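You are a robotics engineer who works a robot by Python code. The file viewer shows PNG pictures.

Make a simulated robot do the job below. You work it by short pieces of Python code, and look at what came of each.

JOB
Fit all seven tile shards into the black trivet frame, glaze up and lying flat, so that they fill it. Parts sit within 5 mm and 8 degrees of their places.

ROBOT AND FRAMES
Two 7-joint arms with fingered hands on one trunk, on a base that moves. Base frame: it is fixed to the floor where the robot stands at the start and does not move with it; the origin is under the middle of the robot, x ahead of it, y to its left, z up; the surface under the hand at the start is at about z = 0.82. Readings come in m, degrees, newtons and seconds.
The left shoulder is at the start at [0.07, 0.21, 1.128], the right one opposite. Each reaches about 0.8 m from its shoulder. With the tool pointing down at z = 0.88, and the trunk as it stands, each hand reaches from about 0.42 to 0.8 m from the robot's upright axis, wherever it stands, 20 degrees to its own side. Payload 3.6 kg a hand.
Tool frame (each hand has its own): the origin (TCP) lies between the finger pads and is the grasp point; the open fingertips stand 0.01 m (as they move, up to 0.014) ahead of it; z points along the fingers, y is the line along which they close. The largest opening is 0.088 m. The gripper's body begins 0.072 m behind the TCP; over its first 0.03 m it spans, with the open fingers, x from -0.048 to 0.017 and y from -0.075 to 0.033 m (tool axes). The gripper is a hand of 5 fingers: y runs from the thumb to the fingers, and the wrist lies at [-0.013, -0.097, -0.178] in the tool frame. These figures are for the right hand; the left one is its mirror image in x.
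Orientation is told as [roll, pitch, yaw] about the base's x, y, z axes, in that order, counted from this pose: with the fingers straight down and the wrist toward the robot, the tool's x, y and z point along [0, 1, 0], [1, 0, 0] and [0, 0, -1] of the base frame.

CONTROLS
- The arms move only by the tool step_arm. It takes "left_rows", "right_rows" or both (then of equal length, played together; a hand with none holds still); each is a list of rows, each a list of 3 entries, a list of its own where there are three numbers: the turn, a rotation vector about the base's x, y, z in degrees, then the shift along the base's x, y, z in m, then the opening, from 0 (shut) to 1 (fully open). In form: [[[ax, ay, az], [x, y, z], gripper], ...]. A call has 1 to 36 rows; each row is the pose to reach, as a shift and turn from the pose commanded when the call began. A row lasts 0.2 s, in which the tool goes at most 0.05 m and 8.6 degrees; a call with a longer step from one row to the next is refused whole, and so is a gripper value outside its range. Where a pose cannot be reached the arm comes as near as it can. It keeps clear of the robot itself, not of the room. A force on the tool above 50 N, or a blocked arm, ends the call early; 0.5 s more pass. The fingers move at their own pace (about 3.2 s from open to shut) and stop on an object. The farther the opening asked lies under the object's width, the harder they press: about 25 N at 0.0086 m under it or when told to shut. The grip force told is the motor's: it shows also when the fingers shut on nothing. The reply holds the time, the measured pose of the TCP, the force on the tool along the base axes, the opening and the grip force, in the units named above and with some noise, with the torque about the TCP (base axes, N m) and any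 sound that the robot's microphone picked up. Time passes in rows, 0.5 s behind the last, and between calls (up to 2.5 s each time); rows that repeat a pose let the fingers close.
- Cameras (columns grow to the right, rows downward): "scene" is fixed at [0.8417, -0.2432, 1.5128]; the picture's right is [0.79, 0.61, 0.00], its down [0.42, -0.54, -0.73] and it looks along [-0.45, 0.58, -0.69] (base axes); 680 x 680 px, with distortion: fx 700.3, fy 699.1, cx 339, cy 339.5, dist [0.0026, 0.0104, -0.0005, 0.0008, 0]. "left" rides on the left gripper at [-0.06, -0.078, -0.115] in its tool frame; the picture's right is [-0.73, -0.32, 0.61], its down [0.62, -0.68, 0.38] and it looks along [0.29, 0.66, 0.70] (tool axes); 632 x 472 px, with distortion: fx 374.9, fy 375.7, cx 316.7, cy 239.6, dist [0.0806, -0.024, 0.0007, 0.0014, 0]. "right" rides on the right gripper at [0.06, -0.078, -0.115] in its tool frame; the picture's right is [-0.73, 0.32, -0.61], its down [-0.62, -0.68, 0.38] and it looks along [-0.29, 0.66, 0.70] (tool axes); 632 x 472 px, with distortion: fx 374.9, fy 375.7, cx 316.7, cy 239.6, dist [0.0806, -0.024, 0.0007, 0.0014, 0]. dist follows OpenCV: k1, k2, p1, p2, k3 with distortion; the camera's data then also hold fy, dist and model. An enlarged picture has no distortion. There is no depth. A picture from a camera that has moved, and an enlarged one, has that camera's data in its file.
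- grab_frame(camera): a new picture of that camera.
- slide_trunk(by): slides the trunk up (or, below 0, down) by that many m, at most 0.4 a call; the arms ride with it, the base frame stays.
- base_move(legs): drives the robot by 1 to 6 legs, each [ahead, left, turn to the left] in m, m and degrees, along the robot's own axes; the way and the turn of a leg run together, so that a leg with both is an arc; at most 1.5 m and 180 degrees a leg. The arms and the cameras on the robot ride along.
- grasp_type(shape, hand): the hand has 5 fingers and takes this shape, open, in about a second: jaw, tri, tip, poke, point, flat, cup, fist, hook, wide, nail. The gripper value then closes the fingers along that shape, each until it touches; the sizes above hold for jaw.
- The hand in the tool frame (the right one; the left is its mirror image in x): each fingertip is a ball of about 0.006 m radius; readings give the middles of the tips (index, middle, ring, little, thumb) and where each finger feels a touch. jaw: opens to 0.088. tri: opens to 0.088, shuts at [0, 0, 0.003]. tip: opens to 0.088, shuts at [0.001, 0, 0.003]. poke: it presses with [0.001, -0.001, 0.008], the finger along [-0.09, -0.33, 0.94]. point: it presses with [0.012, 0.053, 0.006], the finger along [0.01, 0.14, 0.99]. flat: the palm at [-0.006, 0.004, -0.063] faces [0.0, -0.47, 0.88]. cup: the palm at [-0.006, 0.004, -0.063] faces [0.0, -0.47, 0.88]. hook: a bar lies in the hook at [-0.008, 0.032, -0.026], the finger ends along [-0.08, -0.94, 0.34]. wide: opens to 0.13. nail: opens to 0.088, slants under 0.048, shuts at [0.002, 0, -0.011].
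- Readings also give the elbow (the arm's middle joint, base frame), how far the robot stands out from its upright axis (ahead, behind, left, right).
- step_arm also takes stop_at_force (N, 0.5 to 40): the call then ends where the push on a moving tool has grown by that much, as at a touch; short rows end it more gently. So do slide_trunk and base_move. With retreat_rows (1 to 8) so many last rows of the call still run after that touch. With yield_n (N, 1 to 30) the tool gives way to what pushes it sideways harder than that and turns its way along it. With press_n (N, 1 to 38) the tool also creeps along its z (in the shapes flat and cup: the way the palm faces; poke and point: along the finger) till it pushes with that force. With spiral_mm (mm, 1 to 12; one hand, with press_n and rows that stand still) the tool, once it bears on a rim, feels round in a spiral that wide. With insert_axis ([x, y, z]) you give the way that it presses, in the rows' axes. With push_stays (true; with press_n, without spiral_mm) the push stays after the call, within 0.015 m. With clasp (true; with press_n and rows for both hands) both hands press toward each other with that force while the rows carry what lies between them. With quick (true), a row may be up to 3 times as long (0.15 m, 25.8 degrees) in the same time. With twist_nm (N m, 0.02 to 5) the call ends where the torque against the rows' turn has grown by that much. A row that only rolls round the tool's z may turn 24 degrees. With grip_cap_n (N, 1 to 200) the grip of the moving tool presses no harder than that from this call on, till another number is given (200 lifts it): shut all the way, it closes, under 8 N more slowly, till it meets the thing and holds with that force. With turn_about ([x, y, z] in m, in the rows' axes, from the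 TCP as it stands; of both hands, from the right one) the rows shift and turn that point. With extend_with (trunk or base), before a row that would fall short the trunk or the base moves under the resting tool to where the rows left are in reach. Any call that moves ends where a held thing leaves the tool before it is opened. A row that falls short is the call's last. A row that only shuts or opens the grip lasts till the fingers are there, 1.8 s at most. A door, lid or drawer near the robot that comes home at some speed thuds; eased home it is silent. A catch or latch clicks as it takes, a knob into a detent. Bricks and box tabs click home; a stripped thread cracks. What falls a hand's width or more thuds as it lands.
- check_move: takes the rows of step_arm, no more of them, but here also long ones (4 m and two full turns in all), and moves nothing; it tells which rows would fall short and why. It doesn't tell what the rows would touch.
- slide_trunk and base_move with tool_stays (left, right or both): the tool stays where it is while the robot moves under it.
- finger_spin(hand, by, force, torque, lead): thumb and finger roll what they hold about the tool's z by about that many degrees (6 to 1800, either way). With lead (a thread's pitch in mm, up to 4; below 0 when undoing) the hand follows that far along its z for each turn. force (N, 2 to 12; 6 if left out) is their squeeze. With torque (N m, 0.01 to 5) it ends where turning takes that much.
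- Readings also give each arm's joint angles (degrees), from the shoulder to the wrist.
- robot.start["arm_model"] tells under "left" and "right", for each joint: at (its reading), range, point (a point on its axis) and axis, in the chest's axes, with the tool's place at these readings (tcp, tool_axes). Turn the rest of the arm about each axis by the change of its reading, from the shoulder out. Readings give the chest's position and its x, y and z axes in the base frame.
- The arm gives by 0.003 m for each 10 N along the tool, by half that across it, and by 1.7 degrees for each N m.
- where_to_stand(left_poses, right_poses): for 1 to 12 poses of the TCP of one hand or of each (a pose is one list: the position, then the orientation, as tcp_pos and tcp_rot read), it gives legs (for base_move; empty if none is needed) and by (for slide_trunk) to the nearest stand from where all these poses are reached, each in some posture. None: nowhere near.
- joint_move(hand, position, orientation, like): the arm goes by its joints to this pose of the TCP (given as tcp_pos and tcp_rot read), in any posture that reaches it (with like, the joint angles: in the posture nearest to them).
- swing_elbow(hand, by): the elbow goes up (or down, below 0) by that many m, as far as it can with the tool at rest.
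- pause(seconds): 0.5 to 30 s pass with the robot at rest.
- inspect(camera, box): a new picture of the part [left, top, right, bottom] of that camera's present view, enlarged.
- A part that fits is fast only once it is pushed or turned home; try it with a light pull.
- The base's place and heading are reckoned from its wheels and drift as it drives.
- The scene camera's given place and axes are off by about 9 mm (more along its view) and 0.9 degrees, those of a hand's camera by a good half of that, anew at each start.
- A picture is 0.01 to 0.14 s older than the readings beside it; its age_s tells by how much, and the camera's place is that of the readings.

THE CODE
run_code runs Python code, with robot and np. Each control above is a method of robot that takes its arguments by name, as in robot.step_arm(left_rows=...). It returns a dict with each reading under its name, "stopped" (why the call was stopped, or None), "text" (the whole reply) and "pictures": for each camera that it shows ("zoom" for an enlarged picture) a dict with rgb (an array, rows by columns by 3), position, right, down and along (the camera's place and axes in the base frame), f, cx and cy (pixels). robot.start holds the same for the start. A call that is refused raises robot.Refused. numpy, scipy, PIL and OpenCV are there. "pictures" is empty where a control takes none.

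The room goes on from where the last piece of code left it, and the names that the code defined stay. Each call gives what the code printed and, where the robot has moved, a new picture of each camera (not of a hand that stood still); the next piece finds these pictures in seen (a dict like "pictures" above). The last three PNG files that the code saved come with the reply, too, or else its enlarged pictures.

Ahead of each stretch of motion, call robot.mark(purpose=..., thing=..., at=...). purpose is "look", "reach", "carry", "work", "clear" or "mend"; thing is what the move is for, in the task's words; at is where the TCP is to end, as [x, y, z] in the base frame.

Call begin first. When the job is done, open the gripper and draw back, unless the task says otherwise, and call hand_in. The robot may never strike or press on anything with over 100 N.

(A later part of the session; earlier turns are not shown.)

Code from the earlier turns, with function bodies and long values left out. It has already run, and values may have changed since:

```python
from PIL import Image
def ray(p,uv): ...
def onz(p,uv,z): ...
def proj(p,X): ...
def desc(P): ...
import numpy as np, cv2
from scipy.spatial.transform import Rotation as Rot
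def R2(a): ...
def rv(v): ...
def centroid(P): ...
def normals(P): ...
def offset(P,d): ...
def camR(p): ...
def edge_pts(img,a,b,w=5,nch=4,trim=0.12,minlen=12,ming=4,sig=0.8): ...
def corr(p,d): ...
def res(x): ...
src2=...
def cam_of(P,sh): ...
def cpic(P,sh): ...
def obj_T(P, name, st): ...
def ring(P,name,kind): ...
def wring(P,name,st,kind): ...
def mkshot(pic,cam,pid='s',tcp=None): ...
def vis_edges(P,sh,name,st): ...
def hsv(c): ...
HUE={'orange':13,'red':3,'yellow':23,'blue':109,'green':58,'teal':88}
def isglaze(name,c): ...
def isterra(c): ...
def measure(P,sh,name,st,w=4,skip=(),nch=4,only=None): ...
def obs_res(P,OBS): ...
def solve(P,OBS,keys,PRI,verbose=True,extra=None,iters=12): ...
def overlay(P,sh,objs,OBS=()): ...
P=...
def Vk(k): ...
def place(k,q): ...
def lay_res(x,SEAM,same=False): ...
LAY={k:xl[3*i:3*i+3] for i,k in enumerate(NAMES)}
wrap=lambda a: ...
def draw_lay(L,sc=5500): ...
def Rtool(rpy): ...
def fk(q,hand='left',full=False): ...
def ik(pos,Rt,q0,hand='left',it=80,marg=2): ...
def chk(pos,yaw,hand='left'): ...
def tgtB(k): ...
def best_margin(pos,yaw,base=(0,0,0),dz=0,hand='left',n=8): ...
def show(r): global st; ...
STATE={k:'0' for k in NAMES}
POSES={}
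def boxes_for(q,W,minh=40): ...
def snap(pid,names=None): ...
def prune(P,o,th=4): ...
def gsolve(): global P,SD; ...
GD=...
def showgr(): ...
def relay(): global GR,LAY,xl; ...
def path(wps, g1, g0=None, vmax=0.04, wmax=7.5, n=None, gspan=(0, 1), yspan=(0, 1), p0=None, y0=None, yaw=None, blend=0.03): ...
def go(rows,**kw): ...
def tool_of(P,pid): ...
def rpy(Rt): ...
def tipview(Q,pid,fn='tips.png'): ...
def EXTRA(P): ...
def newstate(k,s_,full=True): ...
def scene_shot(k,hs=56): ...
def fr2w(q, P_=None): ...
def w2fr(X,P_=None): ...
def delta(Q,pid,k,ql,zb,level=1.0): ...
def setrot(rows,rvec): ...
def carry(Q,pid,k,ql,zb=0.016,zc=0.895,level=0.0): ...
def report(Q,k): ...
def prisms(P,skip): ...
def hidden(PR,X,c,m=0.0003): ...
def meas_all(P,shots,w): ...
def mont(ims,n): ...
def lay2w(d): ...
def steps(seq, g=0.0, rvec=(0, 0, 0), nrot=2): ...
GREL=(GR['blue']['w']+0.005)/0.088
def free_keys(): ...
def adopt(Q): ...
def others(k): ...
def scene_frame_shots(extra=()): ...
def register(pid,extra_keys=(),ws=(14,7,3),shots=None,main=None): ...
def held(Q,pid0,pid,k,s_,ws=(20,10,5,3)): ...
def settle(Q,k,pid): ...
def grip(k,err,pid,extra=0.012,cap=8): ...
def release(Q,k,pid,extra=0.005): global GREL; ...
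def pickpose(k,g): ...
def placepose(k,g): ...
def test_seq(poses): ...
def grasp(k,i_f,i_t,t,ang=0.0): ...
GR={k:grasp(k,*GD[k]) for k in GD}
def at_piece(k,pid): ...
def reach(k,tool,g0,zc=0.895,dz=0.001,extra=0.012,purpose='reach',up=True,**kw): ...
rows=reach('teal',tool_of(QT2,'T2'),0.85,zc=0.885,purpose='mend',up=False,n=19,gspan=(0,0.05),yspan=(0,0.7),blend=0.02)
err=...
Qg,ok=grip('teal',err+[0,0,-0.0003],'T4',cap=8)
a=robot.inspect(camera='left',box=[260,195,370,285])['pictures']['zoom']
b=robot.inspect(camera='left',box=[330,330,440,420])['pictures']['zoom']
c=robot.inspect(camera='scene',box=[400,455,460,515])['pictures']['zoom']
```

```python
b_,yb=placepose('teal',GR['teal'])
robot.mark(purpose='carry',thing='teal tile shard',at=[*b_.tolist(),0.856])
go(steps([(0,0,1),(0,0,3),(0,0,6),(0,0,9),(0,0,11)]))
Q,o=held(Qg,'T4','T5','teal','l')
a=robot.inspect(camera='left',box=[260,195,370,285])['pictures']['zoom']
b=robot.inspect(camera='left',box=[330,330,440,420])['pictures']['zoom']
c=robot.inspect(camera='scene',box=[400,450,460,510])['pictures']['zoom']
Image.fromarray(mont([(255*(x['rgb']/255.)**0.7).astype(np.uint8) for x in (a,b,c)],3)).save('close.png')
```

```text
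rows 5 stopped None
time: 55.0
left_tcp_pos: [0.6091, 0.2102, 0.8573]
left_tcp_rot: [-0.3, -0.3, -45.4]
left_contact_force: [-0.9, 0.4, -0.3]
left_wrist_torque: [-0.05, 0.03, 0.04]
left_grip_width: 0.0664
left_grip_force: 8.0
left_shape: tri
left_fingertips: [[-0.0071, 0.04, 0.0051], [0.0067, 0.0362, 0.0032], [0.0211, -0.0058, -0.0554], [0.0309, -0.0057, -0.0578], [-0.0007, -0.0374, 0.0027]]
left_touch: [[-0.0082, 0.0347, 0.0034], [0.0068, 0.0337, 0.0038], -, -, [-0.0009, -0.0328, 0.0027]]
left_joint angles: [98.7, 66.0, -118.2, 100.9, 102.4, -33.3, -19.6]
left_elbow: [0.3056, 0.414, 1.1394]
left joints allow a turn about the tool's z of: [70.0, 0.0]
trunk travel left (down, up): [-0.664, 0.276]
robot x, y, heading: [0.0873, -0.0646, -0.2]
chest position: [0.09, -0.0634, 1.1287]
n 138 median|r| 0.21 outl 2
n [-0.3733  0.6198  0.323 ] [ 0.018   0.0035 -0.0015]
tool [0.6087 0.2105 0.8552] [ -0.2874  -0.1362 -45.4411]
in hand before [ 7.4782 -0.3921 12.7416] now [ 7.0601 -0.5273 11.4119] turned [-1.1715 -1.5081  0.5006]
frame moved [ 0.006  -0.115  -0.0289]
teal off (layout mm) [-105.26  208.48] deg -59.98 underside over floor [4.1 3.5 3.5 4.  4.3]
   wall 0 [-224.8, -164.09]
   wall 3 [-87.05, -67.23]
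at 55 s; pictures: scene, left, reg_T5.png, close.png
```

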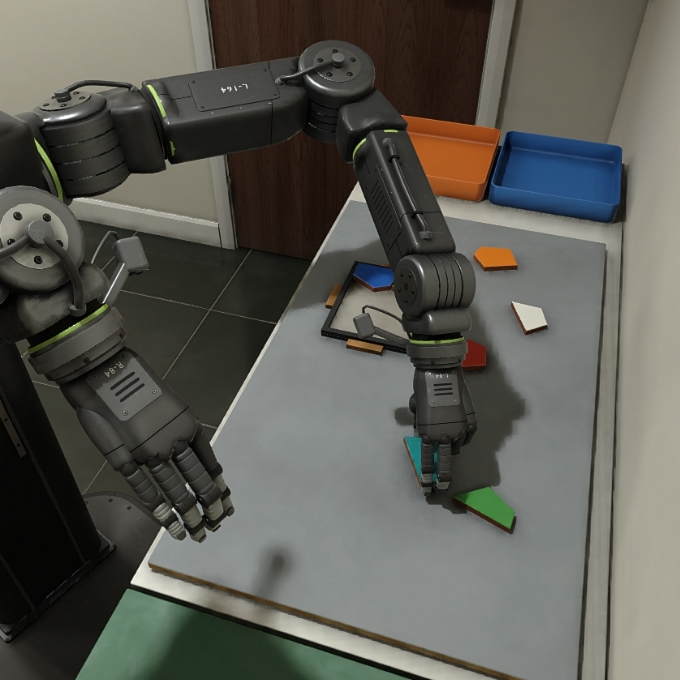

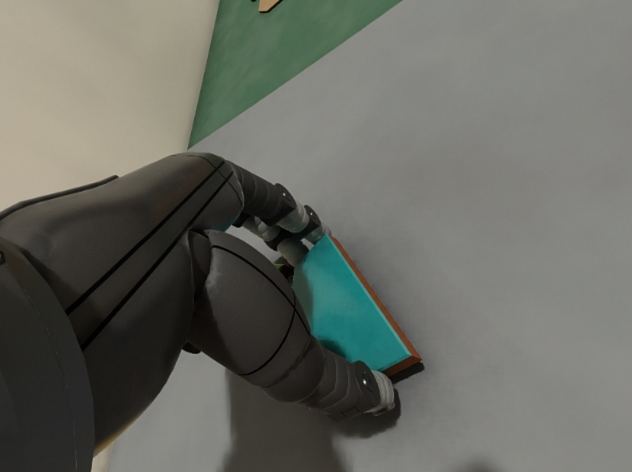

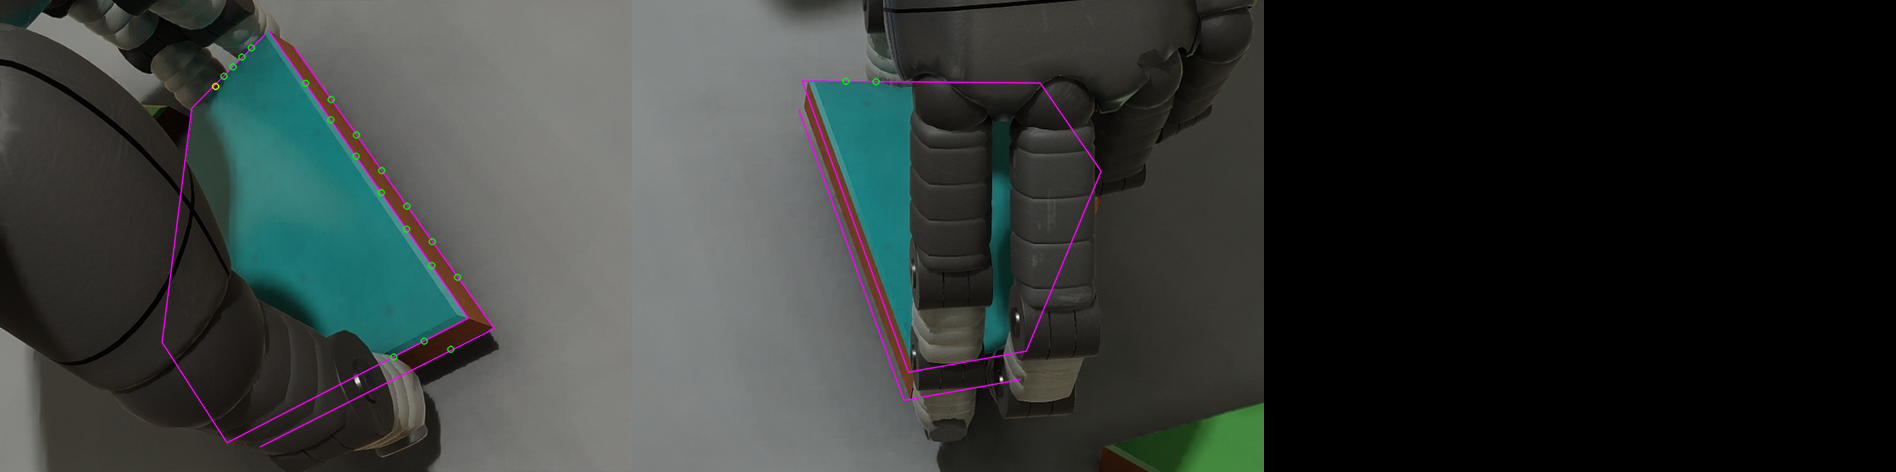

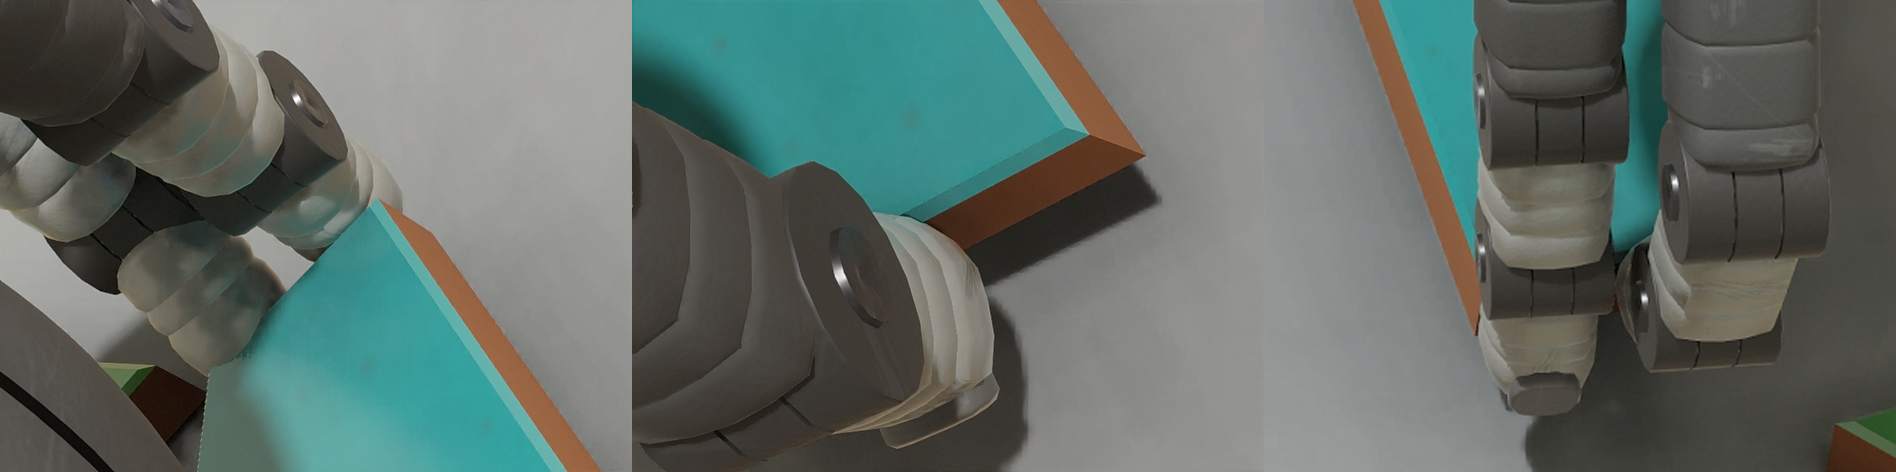

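```python
def carry(Q,pid,k,ql,zb=0.016,zc=0.876,level=0.0,up=True,vmax=0.026):
    rvec,d=delta(Q,pid,k,ql,zb,level); p0=tool_of(Q,pid)[1]; p1=p0+d
    print('turn',rvec,'to',p1)
    robot.mark(purpose='carry',thing=k+' tile shard',at=[float(p1[0]),float(p1[1]),float(p1[2]-zb+0.004)])
    u=d[:2]/np.linalg.norm(d[:2])
    rows=path([[*(p0[:2]+(0 if up else 0.02)*u),zc],[*(p1[:2]-0.008*u),zc],p1],0.0,p0=p0,y0=0,yaw=rvec[2],vmax=vmax,wmax=7,yspan=(0.05,0.95),blend=0.04)
    r=go(setrot(rows,rvec)); return r if r and not r['stopped'] else None
Ql=Q
if carry(Ql,'T5','teal',LAY['teal']+[0.001,-0.001,0],zb=0.013,zc=0.872,up=False):
    Q,o=held(Ql,'T5','T6','teal','h',ws=(20,10,5,5,3))
```

```text
turn [ 0.3334  0.7463 59.9727] to [0.4435 0.367  0.8643]
rows 14 stopped None
time: 58.2
left_tcp_pos: [0.4454, 0.3654, 0.8661]
left_tcp_rot: [0.0, 0.5, 14.7]
left_contact_force: [0.6, 0.5, -1.6]
left_wrist_torque: [-0.05, 0.0, 0.04]
left_grip_width: 0.0652
left_grip_force: 7.7
left_shape: tri
left_fingertips: [[-0.0073, 0.0398, 0.0052], [0.0067, 0.0362, 0.0032], [0.0212, -0.0039, -0.0554], [0.0309, -0.0057, -0.0578], [0.0013, -0.0388, 0.0017]]
left_touch: [[-0.0066, 0.0345, 0.003], [0.0072, 0.0328, 0.0034], -, -, [-0.0005, -0.0324, 0.002]]
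left_joint angles: [108.0, 112.8, -121.7, 133.1, 48.5, -56.3, 46.9]
left_elbow: [0.0688, 0.4375, 1.0872]
left joints allow a turn about the tool's z of: [110.0, -30.0]
trunk travel left (down, up): [-0.664, 0.276]
robot x, y, heading: [0.0873, -0.0646, -0.2]
chest position: [0.0879, -0.0628, 1.1279]
n 217 median|r| 0.16 outl 8
n [ 1.1148 -0.4581 -0.0422] [-0.0903 -0.1207  0.0131]
tool [0.4445 0.3659 0.8656] [-0.0462  0.4197 14.5057]
in hand before [ 7.0601 -0.5273 11.4119] now [ 7.3391 -0.9375 11.2561] turned [ 0.2373 -1.2902  1.0233]
frame moved [-0.0146 -0.0798 -0.0184]
teal off (layout mm) [0.71 0.05] deg -1.06 underside over floor [15.6 14.1 13.7 14.1 14.8]
   wall 0 [0.05, 1.32]
   wall 3 [1.44, 1.9]
at 58 s; pictures: scene, left, reg_T6.png
```

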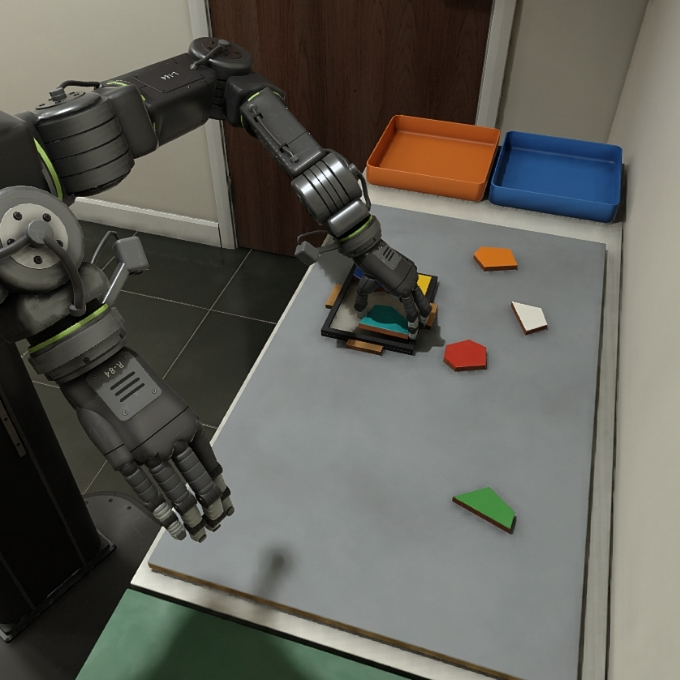

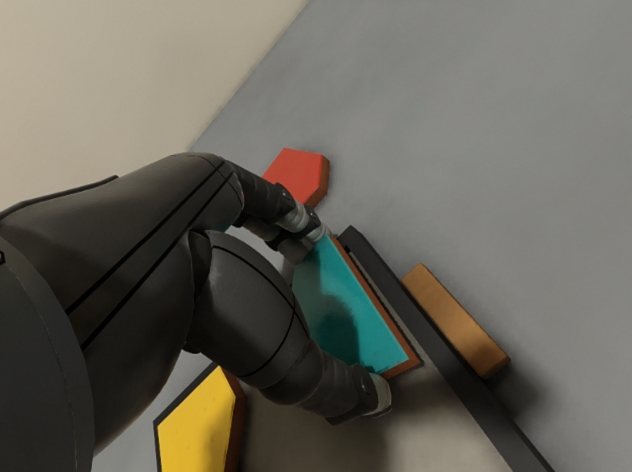

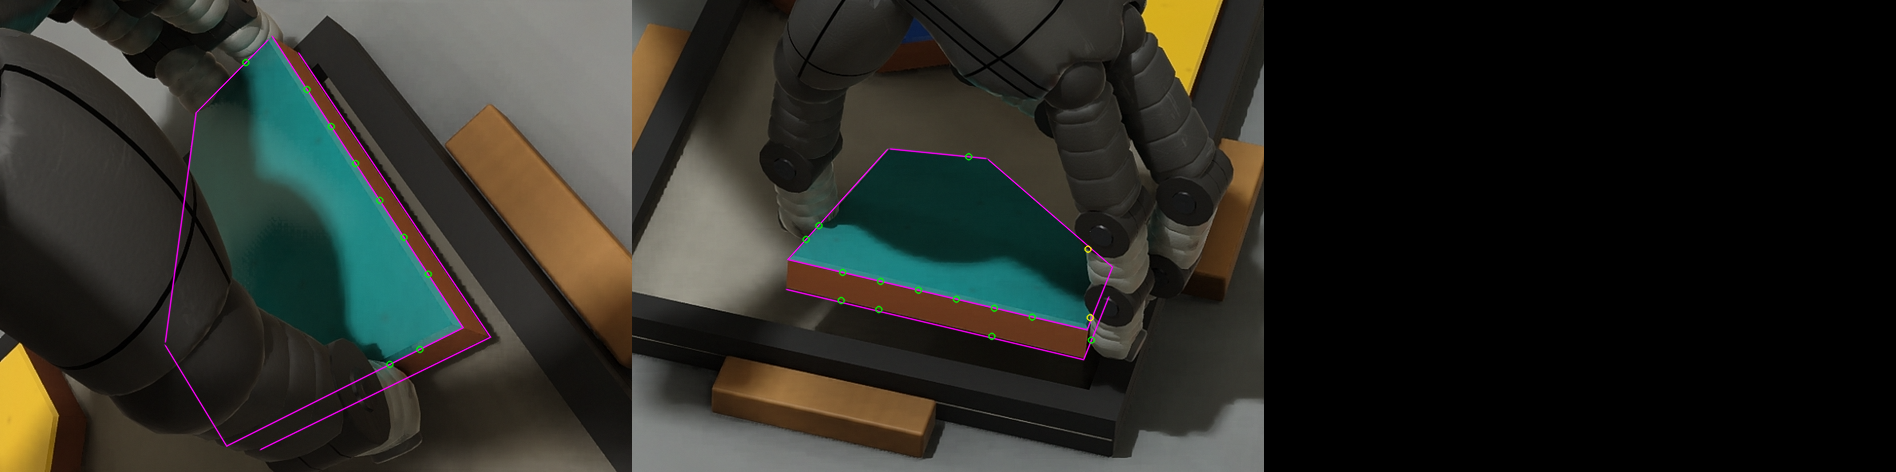

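```python
def isglaze(name,c):
    h,s,v=hsv(c)
    if name=='white': return s<75 and v>60
    return abs((h-HUE[name]+90)%180-90)<13 and s>60 and v>18
def isterra(c):
    h,s,v=hsv(c); return abs((h-9+90)%180-90)<10 and s>110
edge_pts.__defaults__=(5,4,0.1,12,2.0,0.8)
def refit(Q,pid,k,ws=(5,3,3)):
    key='p_%s_%s'%(k,STATE[k]); P[key]=Q[key].copy(); P['n_'+pid]=Q['n_'+pid].copy()
    Q2,o=register(pid,[key]+[f for f in free_keys() if f!=key],ws=ws,main=k); report(Q2,k); tipz(Q2,pid); return Q2,o
def tipz(Q,pid):
    Rt,tt=tool_of(Q,pid); tp=POSES[pid]['tips'][[0,1,4]]@Rt.T+tt
    print('tips (layout)',(w2fr(tp,Q)*1000).round(1).tolist(),'ball undersides over floor',((tp[:,2]-0.006-Q['z0']-Q['fh'][0])*1000).round(1))
Q,o=refit(Q,'T6','teal')
```

```text
n 263 median|r| 0.22 outl 6
n 264 median|r| 0.22 outl 6
n [ 1.1361 -0.4483 -0.0215] [-0.1069 -0.107   0.0139]
teal off (layout mm) [0.64 0.02] deg -1.11 underside over floor [15.6 14.1 13.7 14.1 14.7]
   wall 0 [0.04, 1.38]
   wall 3 [1.36, 1.85]
tips (layout) [[-61.8, 71.7], [-59.8, 57.3], [15.4, 54.5]] ball undersides over floor [14.3 16.3 18.4]
at 58 s; pictures: reg_T6.png
```

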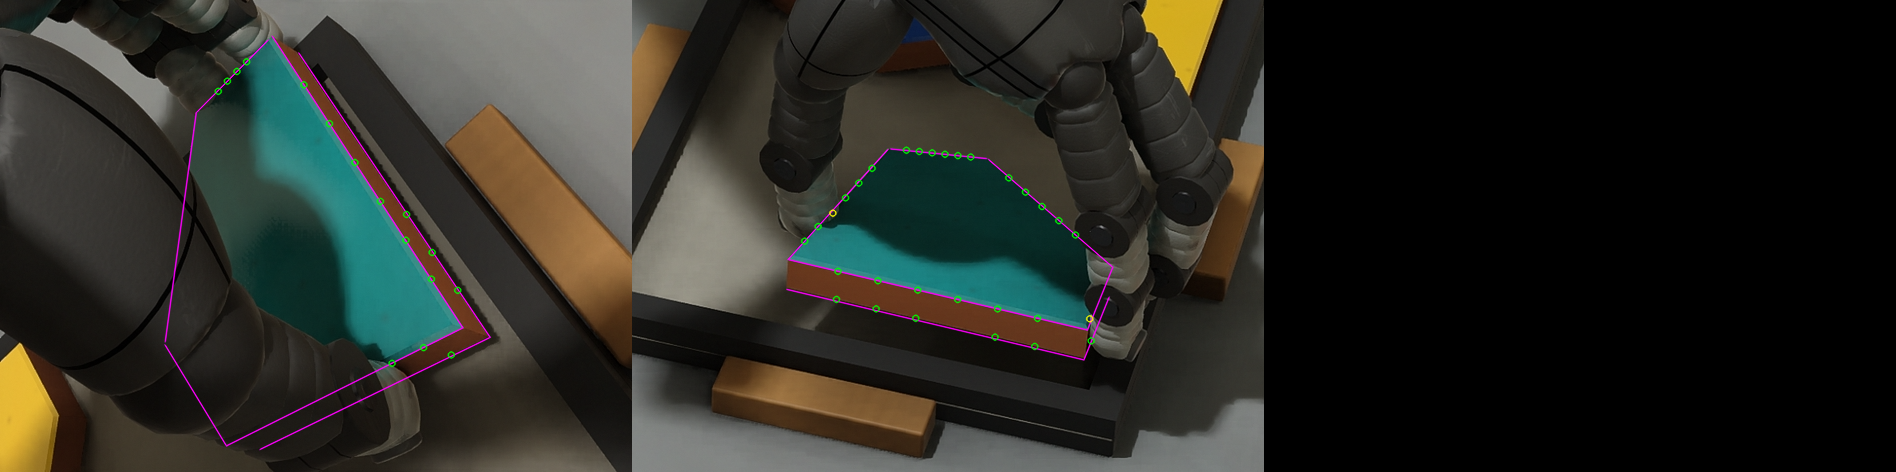

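```python
def plan_lower(Q,pid,k,ql,tilt=(0,0),tipfloor=None,zb=None):
    # tilt: degrees by which the layout's +x and +y sides go down
    Rt,tt=tool_of(Q,pid); Rp,tp=obj_T(Q,k,STATE[k]); w=fr2w(ql,Q)
    ax=lay2w(np.radians([-tilt[1],tilt[0]])); Rd=rv([*ax,0])@rv([0,0,w[2]]); dR=Rd@Rp.T; fl=Q['z0'][0]+Q['fh'][0]
    tn=np.r_[w[:2],fl]; tips=(POSES[pid]['tips'][[0,1,4]]@Rt.T+tt-tp)@dR.T+tn
    dz=zb if zb is not None else np.max(np.array(tipfloor)/1000-(tips[:,2]-0.006-fl))
    tn[2]+=dz; d=tn+dR@(tt-tp)-tt
    print('underside then',((ring(Q,k,'b')@Rd.T)[:,2]+dz)*1000,'tips',(tips[:,2]+dz-0.006-fl)*1000)
    rvec=np.degrees(Rot.from_matrix(dR).as_rotvec()); dl=-d[:2]@R2(Q['frame'][2])*1000
    print('turn',rvec,'shift layout',dl,'dz',d[2]*1000); return rvec,dl,d[2]*1000
Qh=Q
rvec,dl,dz=plan_lower(Qh,'T6','teal',LAY['teal']+[-0.0002,0.0,np.radians(0.2)],tilt=(2,0.3),tipfloor=(6.1,6.1,0))
go(steps([(*(dl*a),dz*b) for a,b in [(0.4,0.1),(0.8,0.3),(1,0.55),(1,0.78),(1,0.92),(1,1)]],rvec=rvec,nrot=3),stop_at_force=3.5)
Q,o=held(Qh,'T6','T7','teal','i',ws=(12,6,6,3)); tipz(Q,'T7')
```

```text
underside then [3.6879 4.2758 5.1077 6.2561 6.1372] tips [6.1    8.4997 7.0669]
turn [ 2.8241 -1.8448  1.3376] shift layout [-0.5105  0.3687] dz -9.665808575303858
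rows 6 stopped None
time: 59.8
left_tcp_pos: [0.4463, 0.3639, 0.8564]
left_tcp_rot: [2.2, -1.7, 15.6]
left_contact_force: [0.8, 0.7, 0.3]
left_wrist_torque: [-0.02, 0.06, -0.01]
left_grip_width: 0.0654
left_grip_force: 8.1
left_shape: tri
left_fingertips: [[-0.0068, 0.0389, 0.0039], [0.0061, 0.0357, 0.0034], [0.0212, -0.0039, -0.0554], [0.0309, -0.0057, -0.0578], [-0.0001, -0.0372, 0.0035]]
left_touch: [[-0.0068, 0.0336, 0.0027], [0.0065, 0.0319, 0.0043], -, -, [-0.0008, -0.0333, 0.0032]]
left_joint angles: [107.8, 112.3, -125.0, 134.2, 40.4, -55.8, 52.4]
left_elbow: [0.0733, 0.4371, 1.0836]
left joints allow a turn about the tool's z of: [120.0, -30.0]
trunk travel left (down, up): [-0.664, 0.276]
robot x, y, heading: [0.0873, -0.0646, -0.2]
chest position: [0.0879, -0.0629, 1.1279]
n 251 median|r| 0.28 outl 13
n [-0.0208  0.2089  0.399 ] [-0.1314 -0.0528 -0.0451]
tool [0.4451 0.3657 0.8559] [ 2.0783 -1.7445 15.5516]
in hand before [ 7.3772 -0.8806 11.3105] now [ 5.9404 -0.9739 12.0362] turned [ 0.0074 -6.5313 -0.8874]
frame moved [-0.0274 -0.0781 -0.0066]
teal off (layout mm) [0.04 1.49] deg 0.7 underside over floor [6.  1.2 1.1 4.8 7.3]
   wall 0 [-0.2, -1.16]
   wall 3 [0.73, 0.52]
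tips (layout) [[-61.8, 70.7], [-59.8, 57.6], [13.3, 57.1]] ball undersides over floor [7.1 8.  5.4]
at 60 s; pictures: scene, left, reg_T7.png
```

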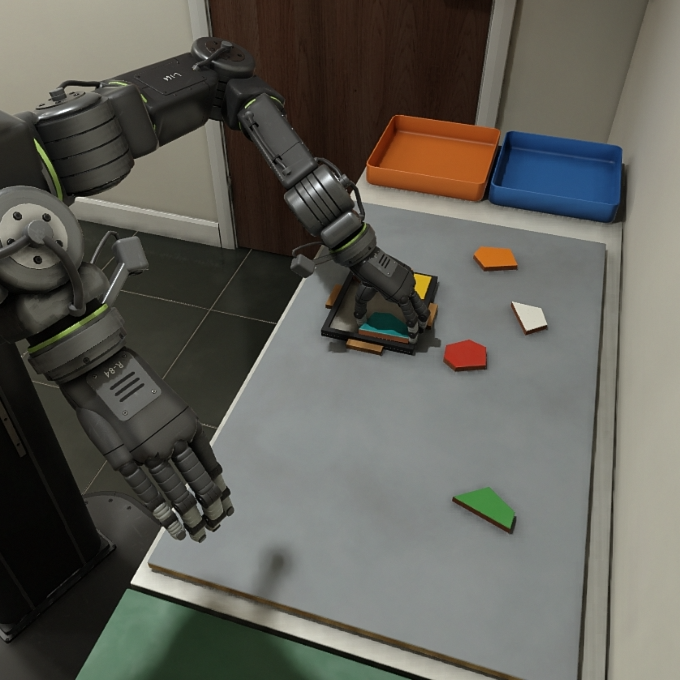

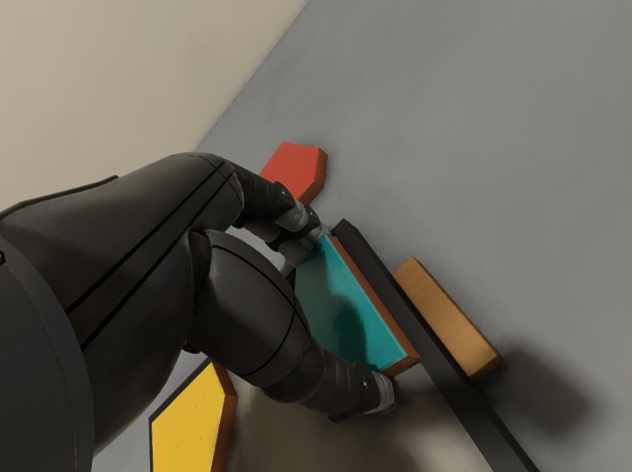

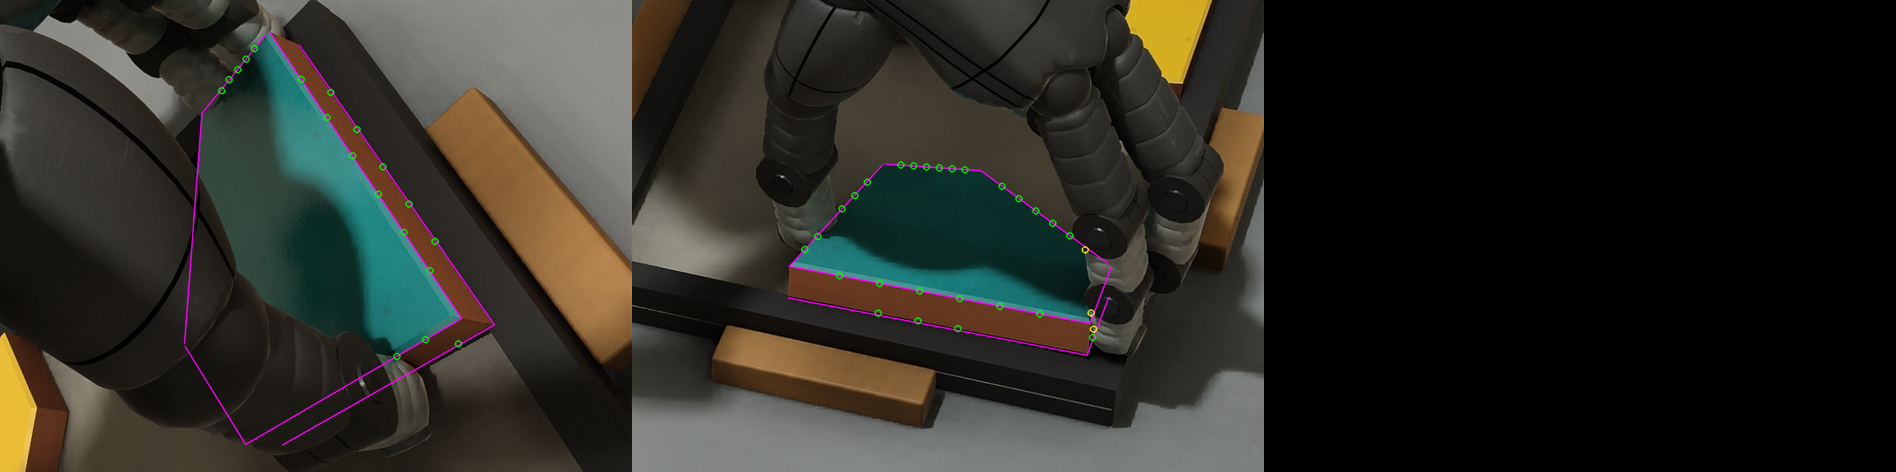

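```python
Qh=Q
robot.mark(purpose='carry',thing='teal tile shard',at=[0.4445,0.3675,0.856])
ax=np.degrees(lay2w(np.radians([-3.5,0])))
rows=steps([(0,-0.8,0.1),(0,-1.6,0.1),(0,-1.8,0),(0,-1.7,-0.2),(0,-1.6,-0.3)])
for r_,a,b in zip(rows,(0,0,0.35,0.75,1),(0.5,1,1,1,1)): r_[0]=[*(ax*a).tolist(),-0.7*b]
go(rows,stop_at_force=3.5)
Q,o=held(Qh,'T7','T8','teal','j',ws=(12,6,6,3)); tipz(Q,'T8')
```

```text
rows 5 stopped None
time: 61.2
left_tcp_pos: [0.4453, 0.3658, 0.8574]
left_tcp_rot: [5.7, -1.6, 15.2]
left_contact_force: [0.2, -0.3, 0.3]
left_wrist_torque: [-0.04, -0.07, -0.04]
left_grip_width: 0.0654
left_grip_force: 8.2
left_shape: tri
left_fingertips: [[-0.0068, 0.0389, 0.0039], [0.0061, 0.0357, 0.0034], [0.0212, -0.0039, -0.0554], [0.0309, -0.0057, -0.0578], [-0.0001, -0.0372, 0.0035]]
left_touch: [[-0.0074, 0.0372, 0.006], [0.0072, 0.0321, 0.0039], -, -, [-0.001, -0.0328, 0.0033]]
left_joint angles: [107.2, 110.7, -125.3, 135.1, 37.5, -58.7, 53.5]
left_elbow: [0.0794, 0.441, 1.0861]
left joints allow a turn about the tool's z of: [120.0, -30.0]
trunk travel left (down, up): [-0.664, 0.276]
robot x, y, heading: [0.0873, -0.0646, -0.2]
chest position: [0.0881, -0.0629, 1.1279]
n 262 median|r| 0.28 outl 21
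n [-0.2593 -1.716   0.3915] [-0.1779 -0.077  -0.1451]
tool [0.4447 0.3668 0.8556] [ 5.5626 -1.5567 15.1092]
in hand before [ 5.9404 -0.9739 12.0362] now [ 6.1869 -0.8433 11.6017] turned [ 1.4363  3.3206 -0.6894]
frame moved [-0.0232 -0.0979  0.0077]
teal off (layout mm) [-0.15 -0.56] deg 1.21 underside over floor [4.4 4.9 5.  4.9 4.7]
   wall 0 [1.97, 0.46]
   wall 3 [0.54, 0.11]
tips (layout) [[-61.8, 69.6], [-59.8, 56.5], [13.3, 55.5]] ball undersides over floor [6.3 7.9 5.2]
at 61 s; pictures: scene, left, reg_T8.png
```

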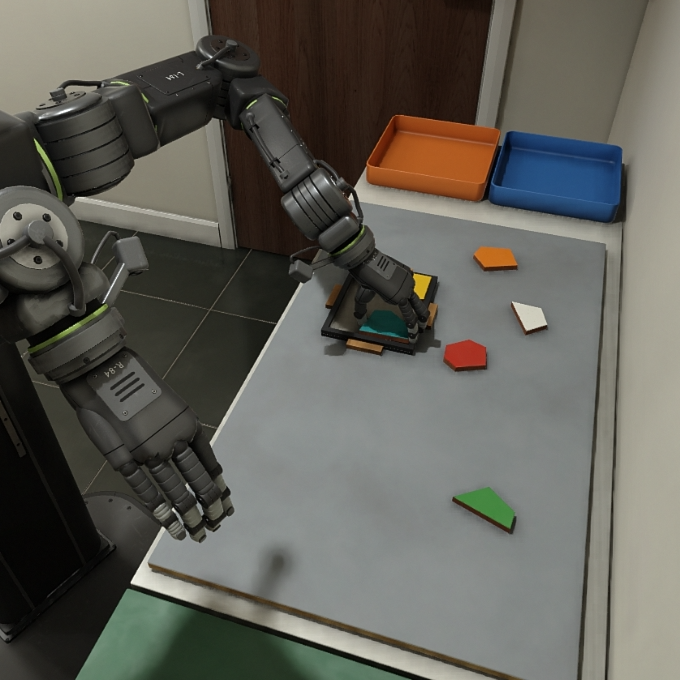

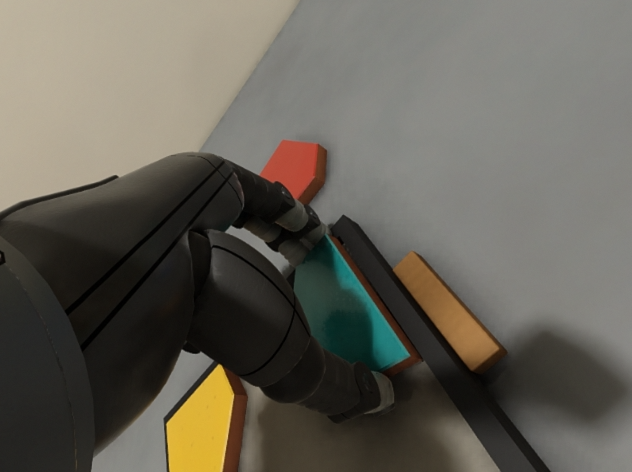

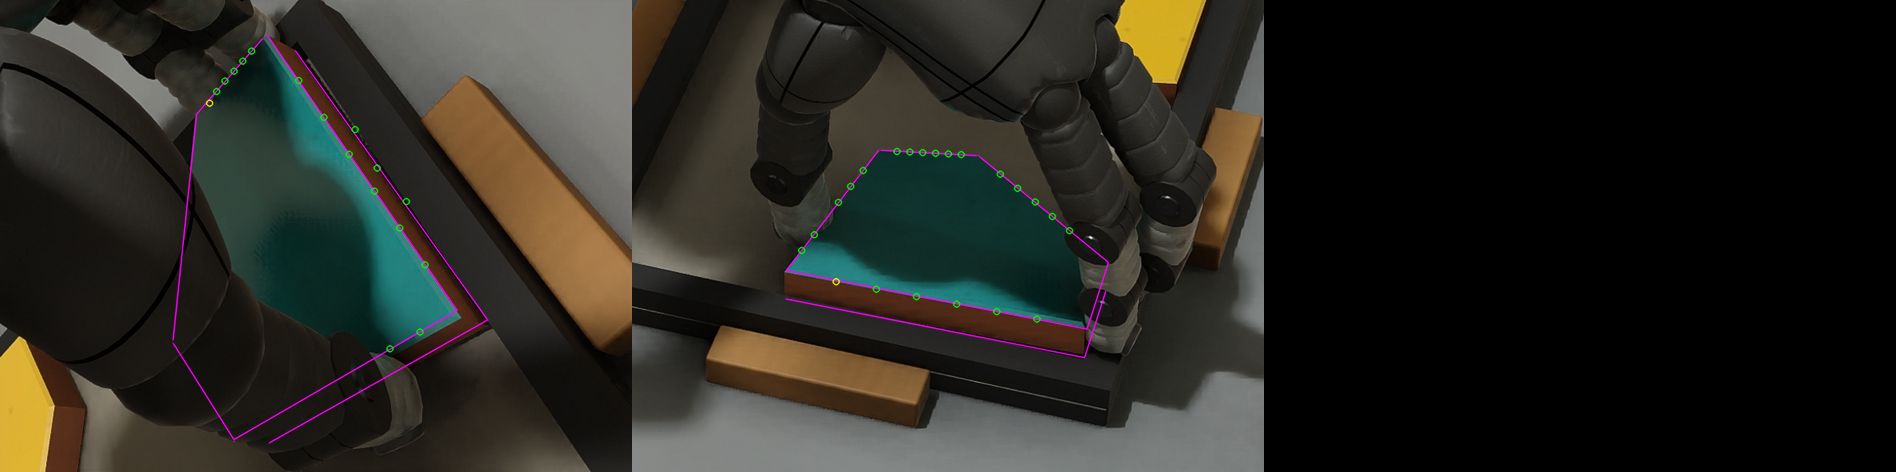

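```python
s2=src2[src2.index('def measure'):src2.index('def obs_res')].replace("elif not isglaze(name,cin): continue","elif not isglaze(name,cin): continue\n                elif name in ('teal','blue','green','yellow') and isglaze(name,cout) and abs(hsv(cin)[0]-hsv(cout)[0])<4 and hsv(cout)[1]>0.6*hsv(cin)[1]: continue")
exec(s2)
Q,o=refit(Q,'T8','teal',ws=(6,6,4,3))
```

```text
n 264 median|r| 0.25 outl 23
n [-0.2308 -1.6945  0.3811] [-0.1839 -0.0728 -0.1485]
teal off (layout mm) [ 0.08 -0.69] deg 0.53 underside over floor [3.3 4.3 5.1 5.7 5.3]
   wall 0 [1.7, 1.03]
   wall 3 [0.78, 0.61]
tips (layout) [[-61.8, 69.6], [-59.8, 56.5], [13.3, 55.5]] ball undersides over floor [6.2 7.9 5.2]
at 61 s; pictures: reg_T8.png
```

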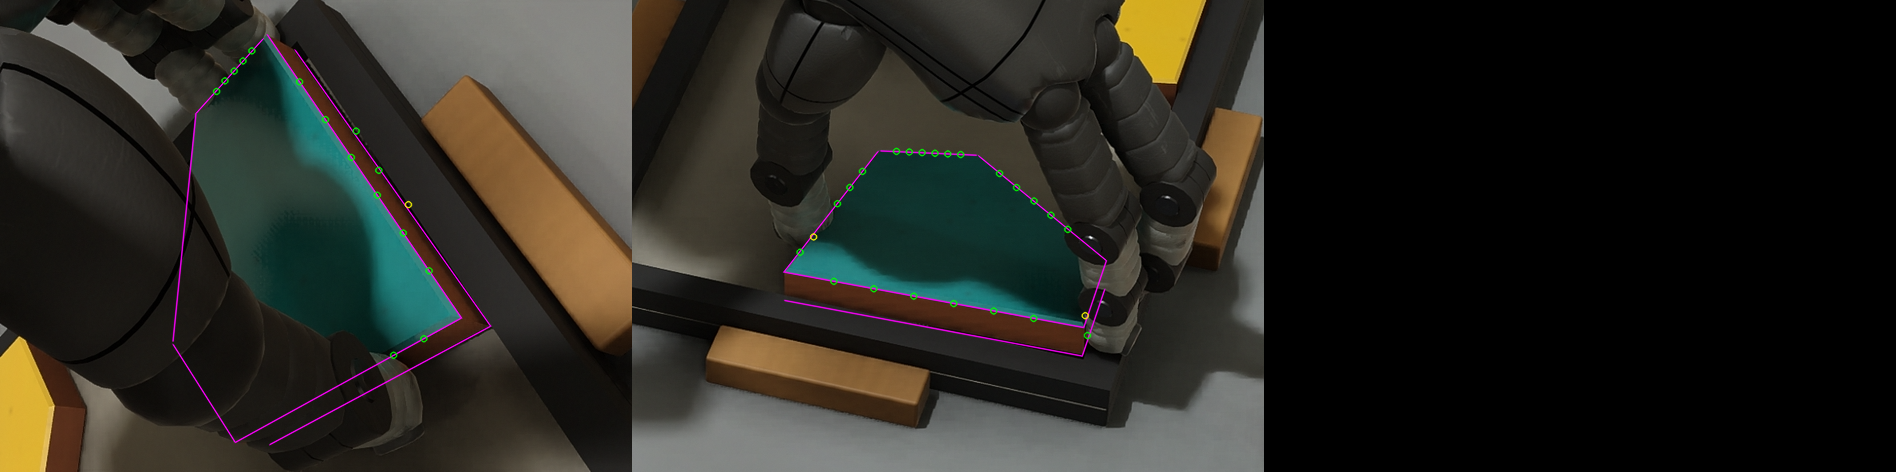

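```python
Qh=Q
go(steps([(-0.2,0.6,-0.1),(-0.4,1.2,-0.2),(-0.5,1.6,-0.2)],rvec=(0,0,-0.5)),stop_at_force=3.5)
Q,o=held(Qh,'T8','T9','teal','k',ws=(10,6,4,3)); tipz(Q,'T9')
```

```text
rows 3 stopped None
time: 61.9
left_tcp_pos: [0.4463, 0.3655, 0.8563]
left_tcp_rot: [5.8, -1.7, 14.6]
left_contact_force: [0.5, 0.2, -0.4]
left_wrist_torque: [0.05, -0.06, 0.02]
left_grip_width: 0.0654
left_grip_force: 8.2
left_shape: tri
left_fingertips: [[-0.0068, 0.0389, 0.0039], [0.0061, 0.0357, 0.0034], [0.0212, -0.0039, -0.0554], [0.0309, -0.0057, -0.0578], [-0.0001, -0.0372, 0.0035]]
left_touch: [[-0.0077, 0.0358, 0.0051], [0.0062, 0.0317, 0.0043], -, -, [-0.0008, -0.0338, 0.0031]]
left_joint angles: [107.1, 110.4, -125.2, 135.0, 37.6, -58.5, 53.3]
left_elbow: [0.0814, 0.4434, 1.0873]
left joints allow a turn about the tool's z of: [120.0, -30.0]
trunk travel left (down, up): [-0.664, 0.276]
robot x, y, heading: [0.0873, -0.0646, -0.2]
chest position: [0.0881, -0.0628, 1.1279]
n 230 median|r| 0.26 outl 11
n [ 0.7319 -0.388  -0.1845] [-0.0204 -0.1368 -0.09  ]
tool [0.4457 0.3658 0.8555] [ 5.6984 -1.5099 14.6559]
in hand before [ 6.2822 -1.1329 11.6793] now [ 6.2923 -1.1327 11.7026] turned [ 0.0086 -0.0203 -0.0193]
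frame moved [-0.0001 -0.0818  0.0059]
teal off (layout mm) [-0.53  0.54] deg 0.1 underside over floor [3.2 4.3 5.1 5.6 5.1]
   wall 0 [0.22, 0.08]
   wall 3 [0.18, 0.18]
tips (layout) [[-62.3, 71.1], [-60.4, 58.1], [12.7, 56.4]] ball undersides over floor [6.1 7.8 5.2]
at 62 s; pictures: scene, reg_T9.png
```

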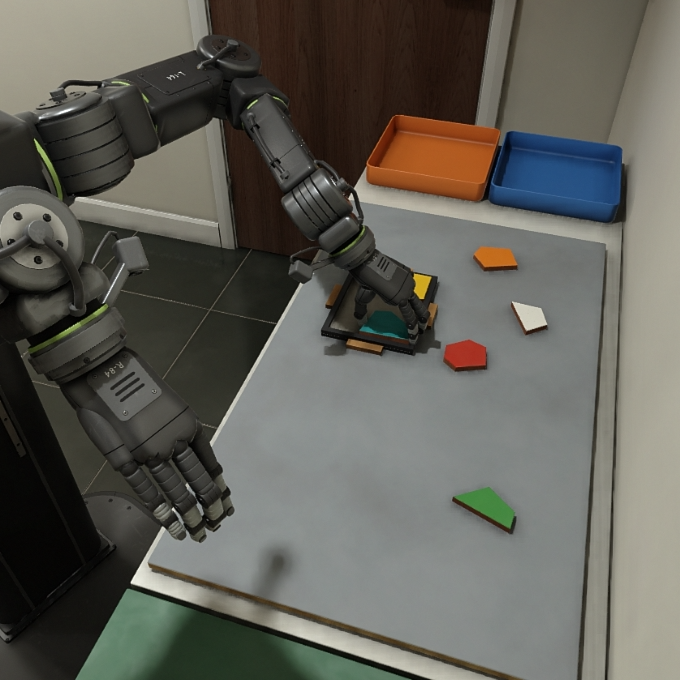

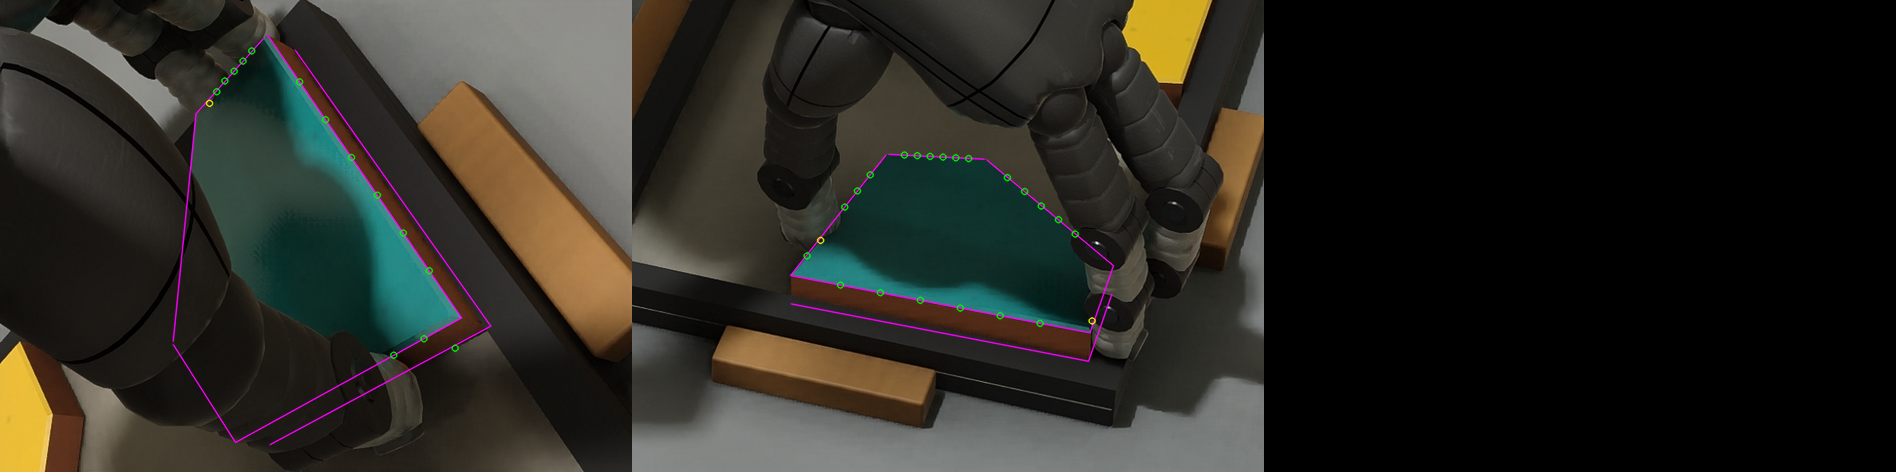

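```python
Q,ok=release(Q,'teal','T10',extra=0.006); print(ok)
```

```text
rows 1 stopped None
time: 63.4
left_tcp_pos: [0.4464, 0.3653, 0.8564]
left_tcp_rot: [5.8, -1.7, 14.6]
left_contact_force: [-0.3, -0.3, 0.0]
left_mean force: [-0.14, -0.12, -0.16]
left_wrist_torque: [0.0, 0.0, -0.03]
left_grip_width: 0.0715
left_grip_force: 0.1
left_shape: tri
left_fingertips: [[-0.0082, 0.0424, 0.0036], [0.0071, 0.0423, 0.0042], [0.0208, -0.0054, -0.0481], [0.0302, -0.0058, -0.0542], [-0.0009, -0.0431, 0.0024]]
left_joint angles: [107.1, 110.4, -125.2, 135.0, 37.7, -58.5, 53.3]
left_elbow: [0.0814, 0.4434, 1.0873]
left joints allow a turn about the tool's z of: [120.0, -30.0]
trunk travel left (down, up): [-0.664, 0.276]
robot x, y, heading: [0.0873, -0.0646, -0.2]
chest position: [0.088, -0.0629, 1.1279]
n 227 median|r| 0.28 outl 9
n [ 0.7802 -0.359  -0.2941] [-0.0181 -0.142  -0.1014]
blue off (layout mm) [ 0.9  -0.94] deg -0.02 underside over floor [0. 0. 0. 0. 0.]
   wall 1 [-0.13, -0.03]
   wall 2 [-0.15, -0.21]
   to yellow [2.46, 2.55]
yellow off (layout mm) [-0.5  -0.75] deg 0.09 underside over floor [0. 0. 0. 0. 0.]
   wall 2 [0.14, 0.02]
   wall 3 [0.38, 0.29]
   to blue [2.55, 2.46]
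teal off (layout mm) [-0.61  0.65] deg -0.13 underside over floor [0. 0. 0. 0. 0.]
   wall 0 [-0.02, 0.11]
   wall 3 [0.09, 0.19]
teal edge points 40 rms 0.91
False
at 63 s; pictures: scene, left, reg_T10.png
```

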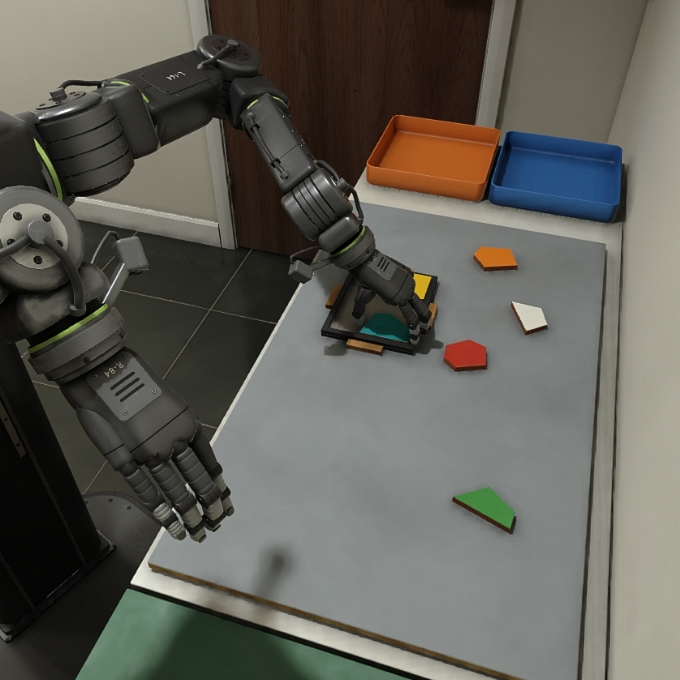

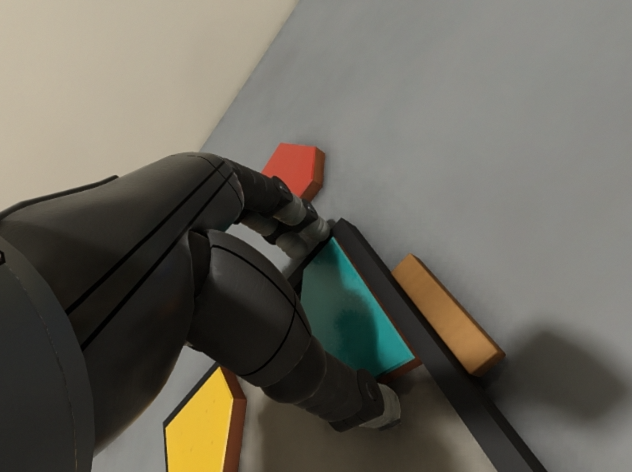

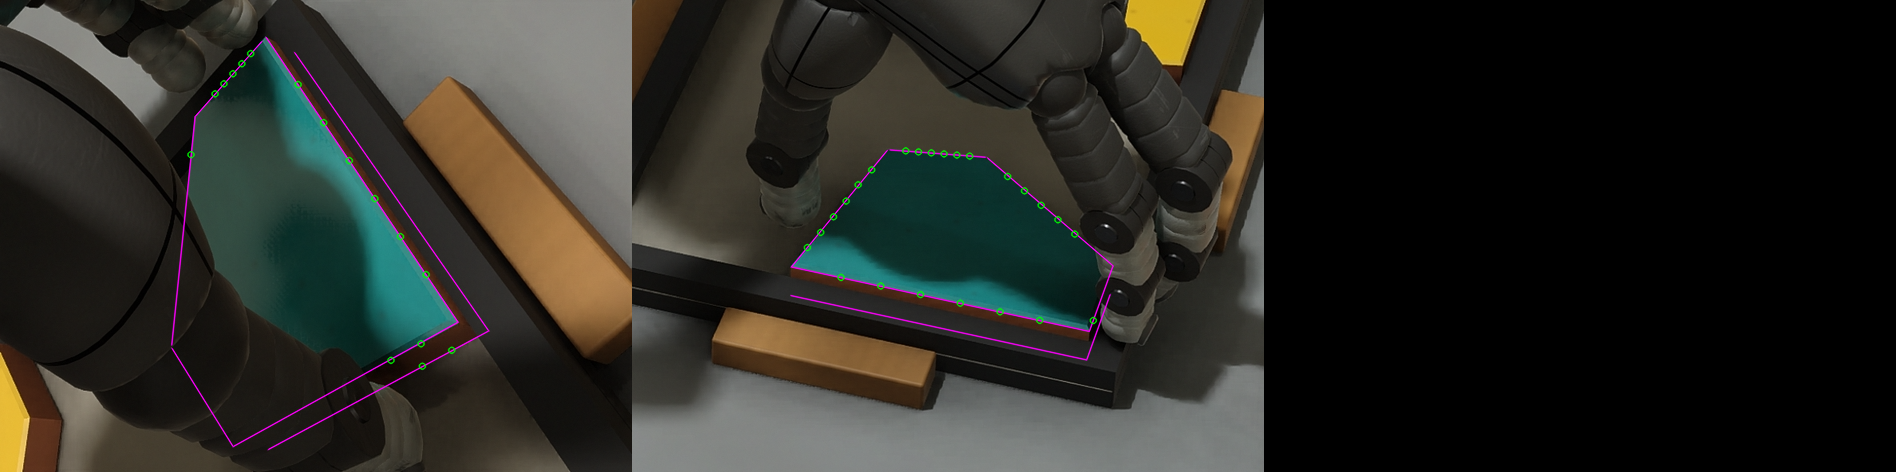

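```python
GZ=0.0114
GD['orange']=(1,3,None,4.0); GR['orange']=grasp('orange',*GD['orange'])
a,ya=pickpose('orange',GR['orange']); b,yb=placepose('orange',GR['orange']); print(a,ya,b,yb)
t_=test_seq([([*a,0.89],ya),([*a,0.845],ya),([*a,0.88],ya),([*b,0.88],yb),([*b,0.855],yb)]); print(t_)
rows=reach('orange',tool_of(Q,'T10'),GREL,dz=0.0008)
if t_.startswith('every') and go(rows): Q,err=at_piece('orange','O0')
```

```text
[0.476  0.6177] 47.484857103592645 [0.3871 0.3595] -65.2653424862063
every row is in reach
rows 14 stopped None
time: 66.6
left_tcp_pos: [0.4762, 0.6182, 0.8473]
left_tcp_rot: [0.2, 0.0, 47.6]
left_contact_force: [-0.5, 0.0, 0.5]
left_wrist_torque: [-0.01, -0.02, -0.01]
left_grip_width: 0.0708
left_grip_force: 0.1
left_shape: tri
left_fingertips: [[-0.0082, 0.0424, 0.0036], [0.0069, 0.0412, 0.0039], [0.0213, -0.0057, -0.0473], [0.0303, -0.0071, -0.0525], [-0.0001, -0.0422, 0.0021]]
left_joint angles: [108.1, 99.8, -122.9, 83.8, 61.4, -45.7, 46.7]
left_elbow: [0.1326, 0.4543, 1.1062]
left joints allow a turn about the tool's z of: [70.0, -80.0]
trunk travel left (down, up): [-0.664, 0.276]
robot x, y, heading: [0.0873, -0.0646, -0.2]
chest position: [0.0888, -0.0623, 1.1289]
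n 77 median|r| 0.40 outl 5
n [-0.1211  0.0723 -0.4184] [-0.0946  0.0446  0.0908]
tool [0.4753 0.618  0.8452] [ 0.0927  0.3157 47.5798] to go (mm) [ 0.7197 -0.2873  0.1736] in tool [-0.7248  0.2724 -0.1763] yaw 47.484857103592645
at 67 s; pictures: scene, left, reg_O0.png
```

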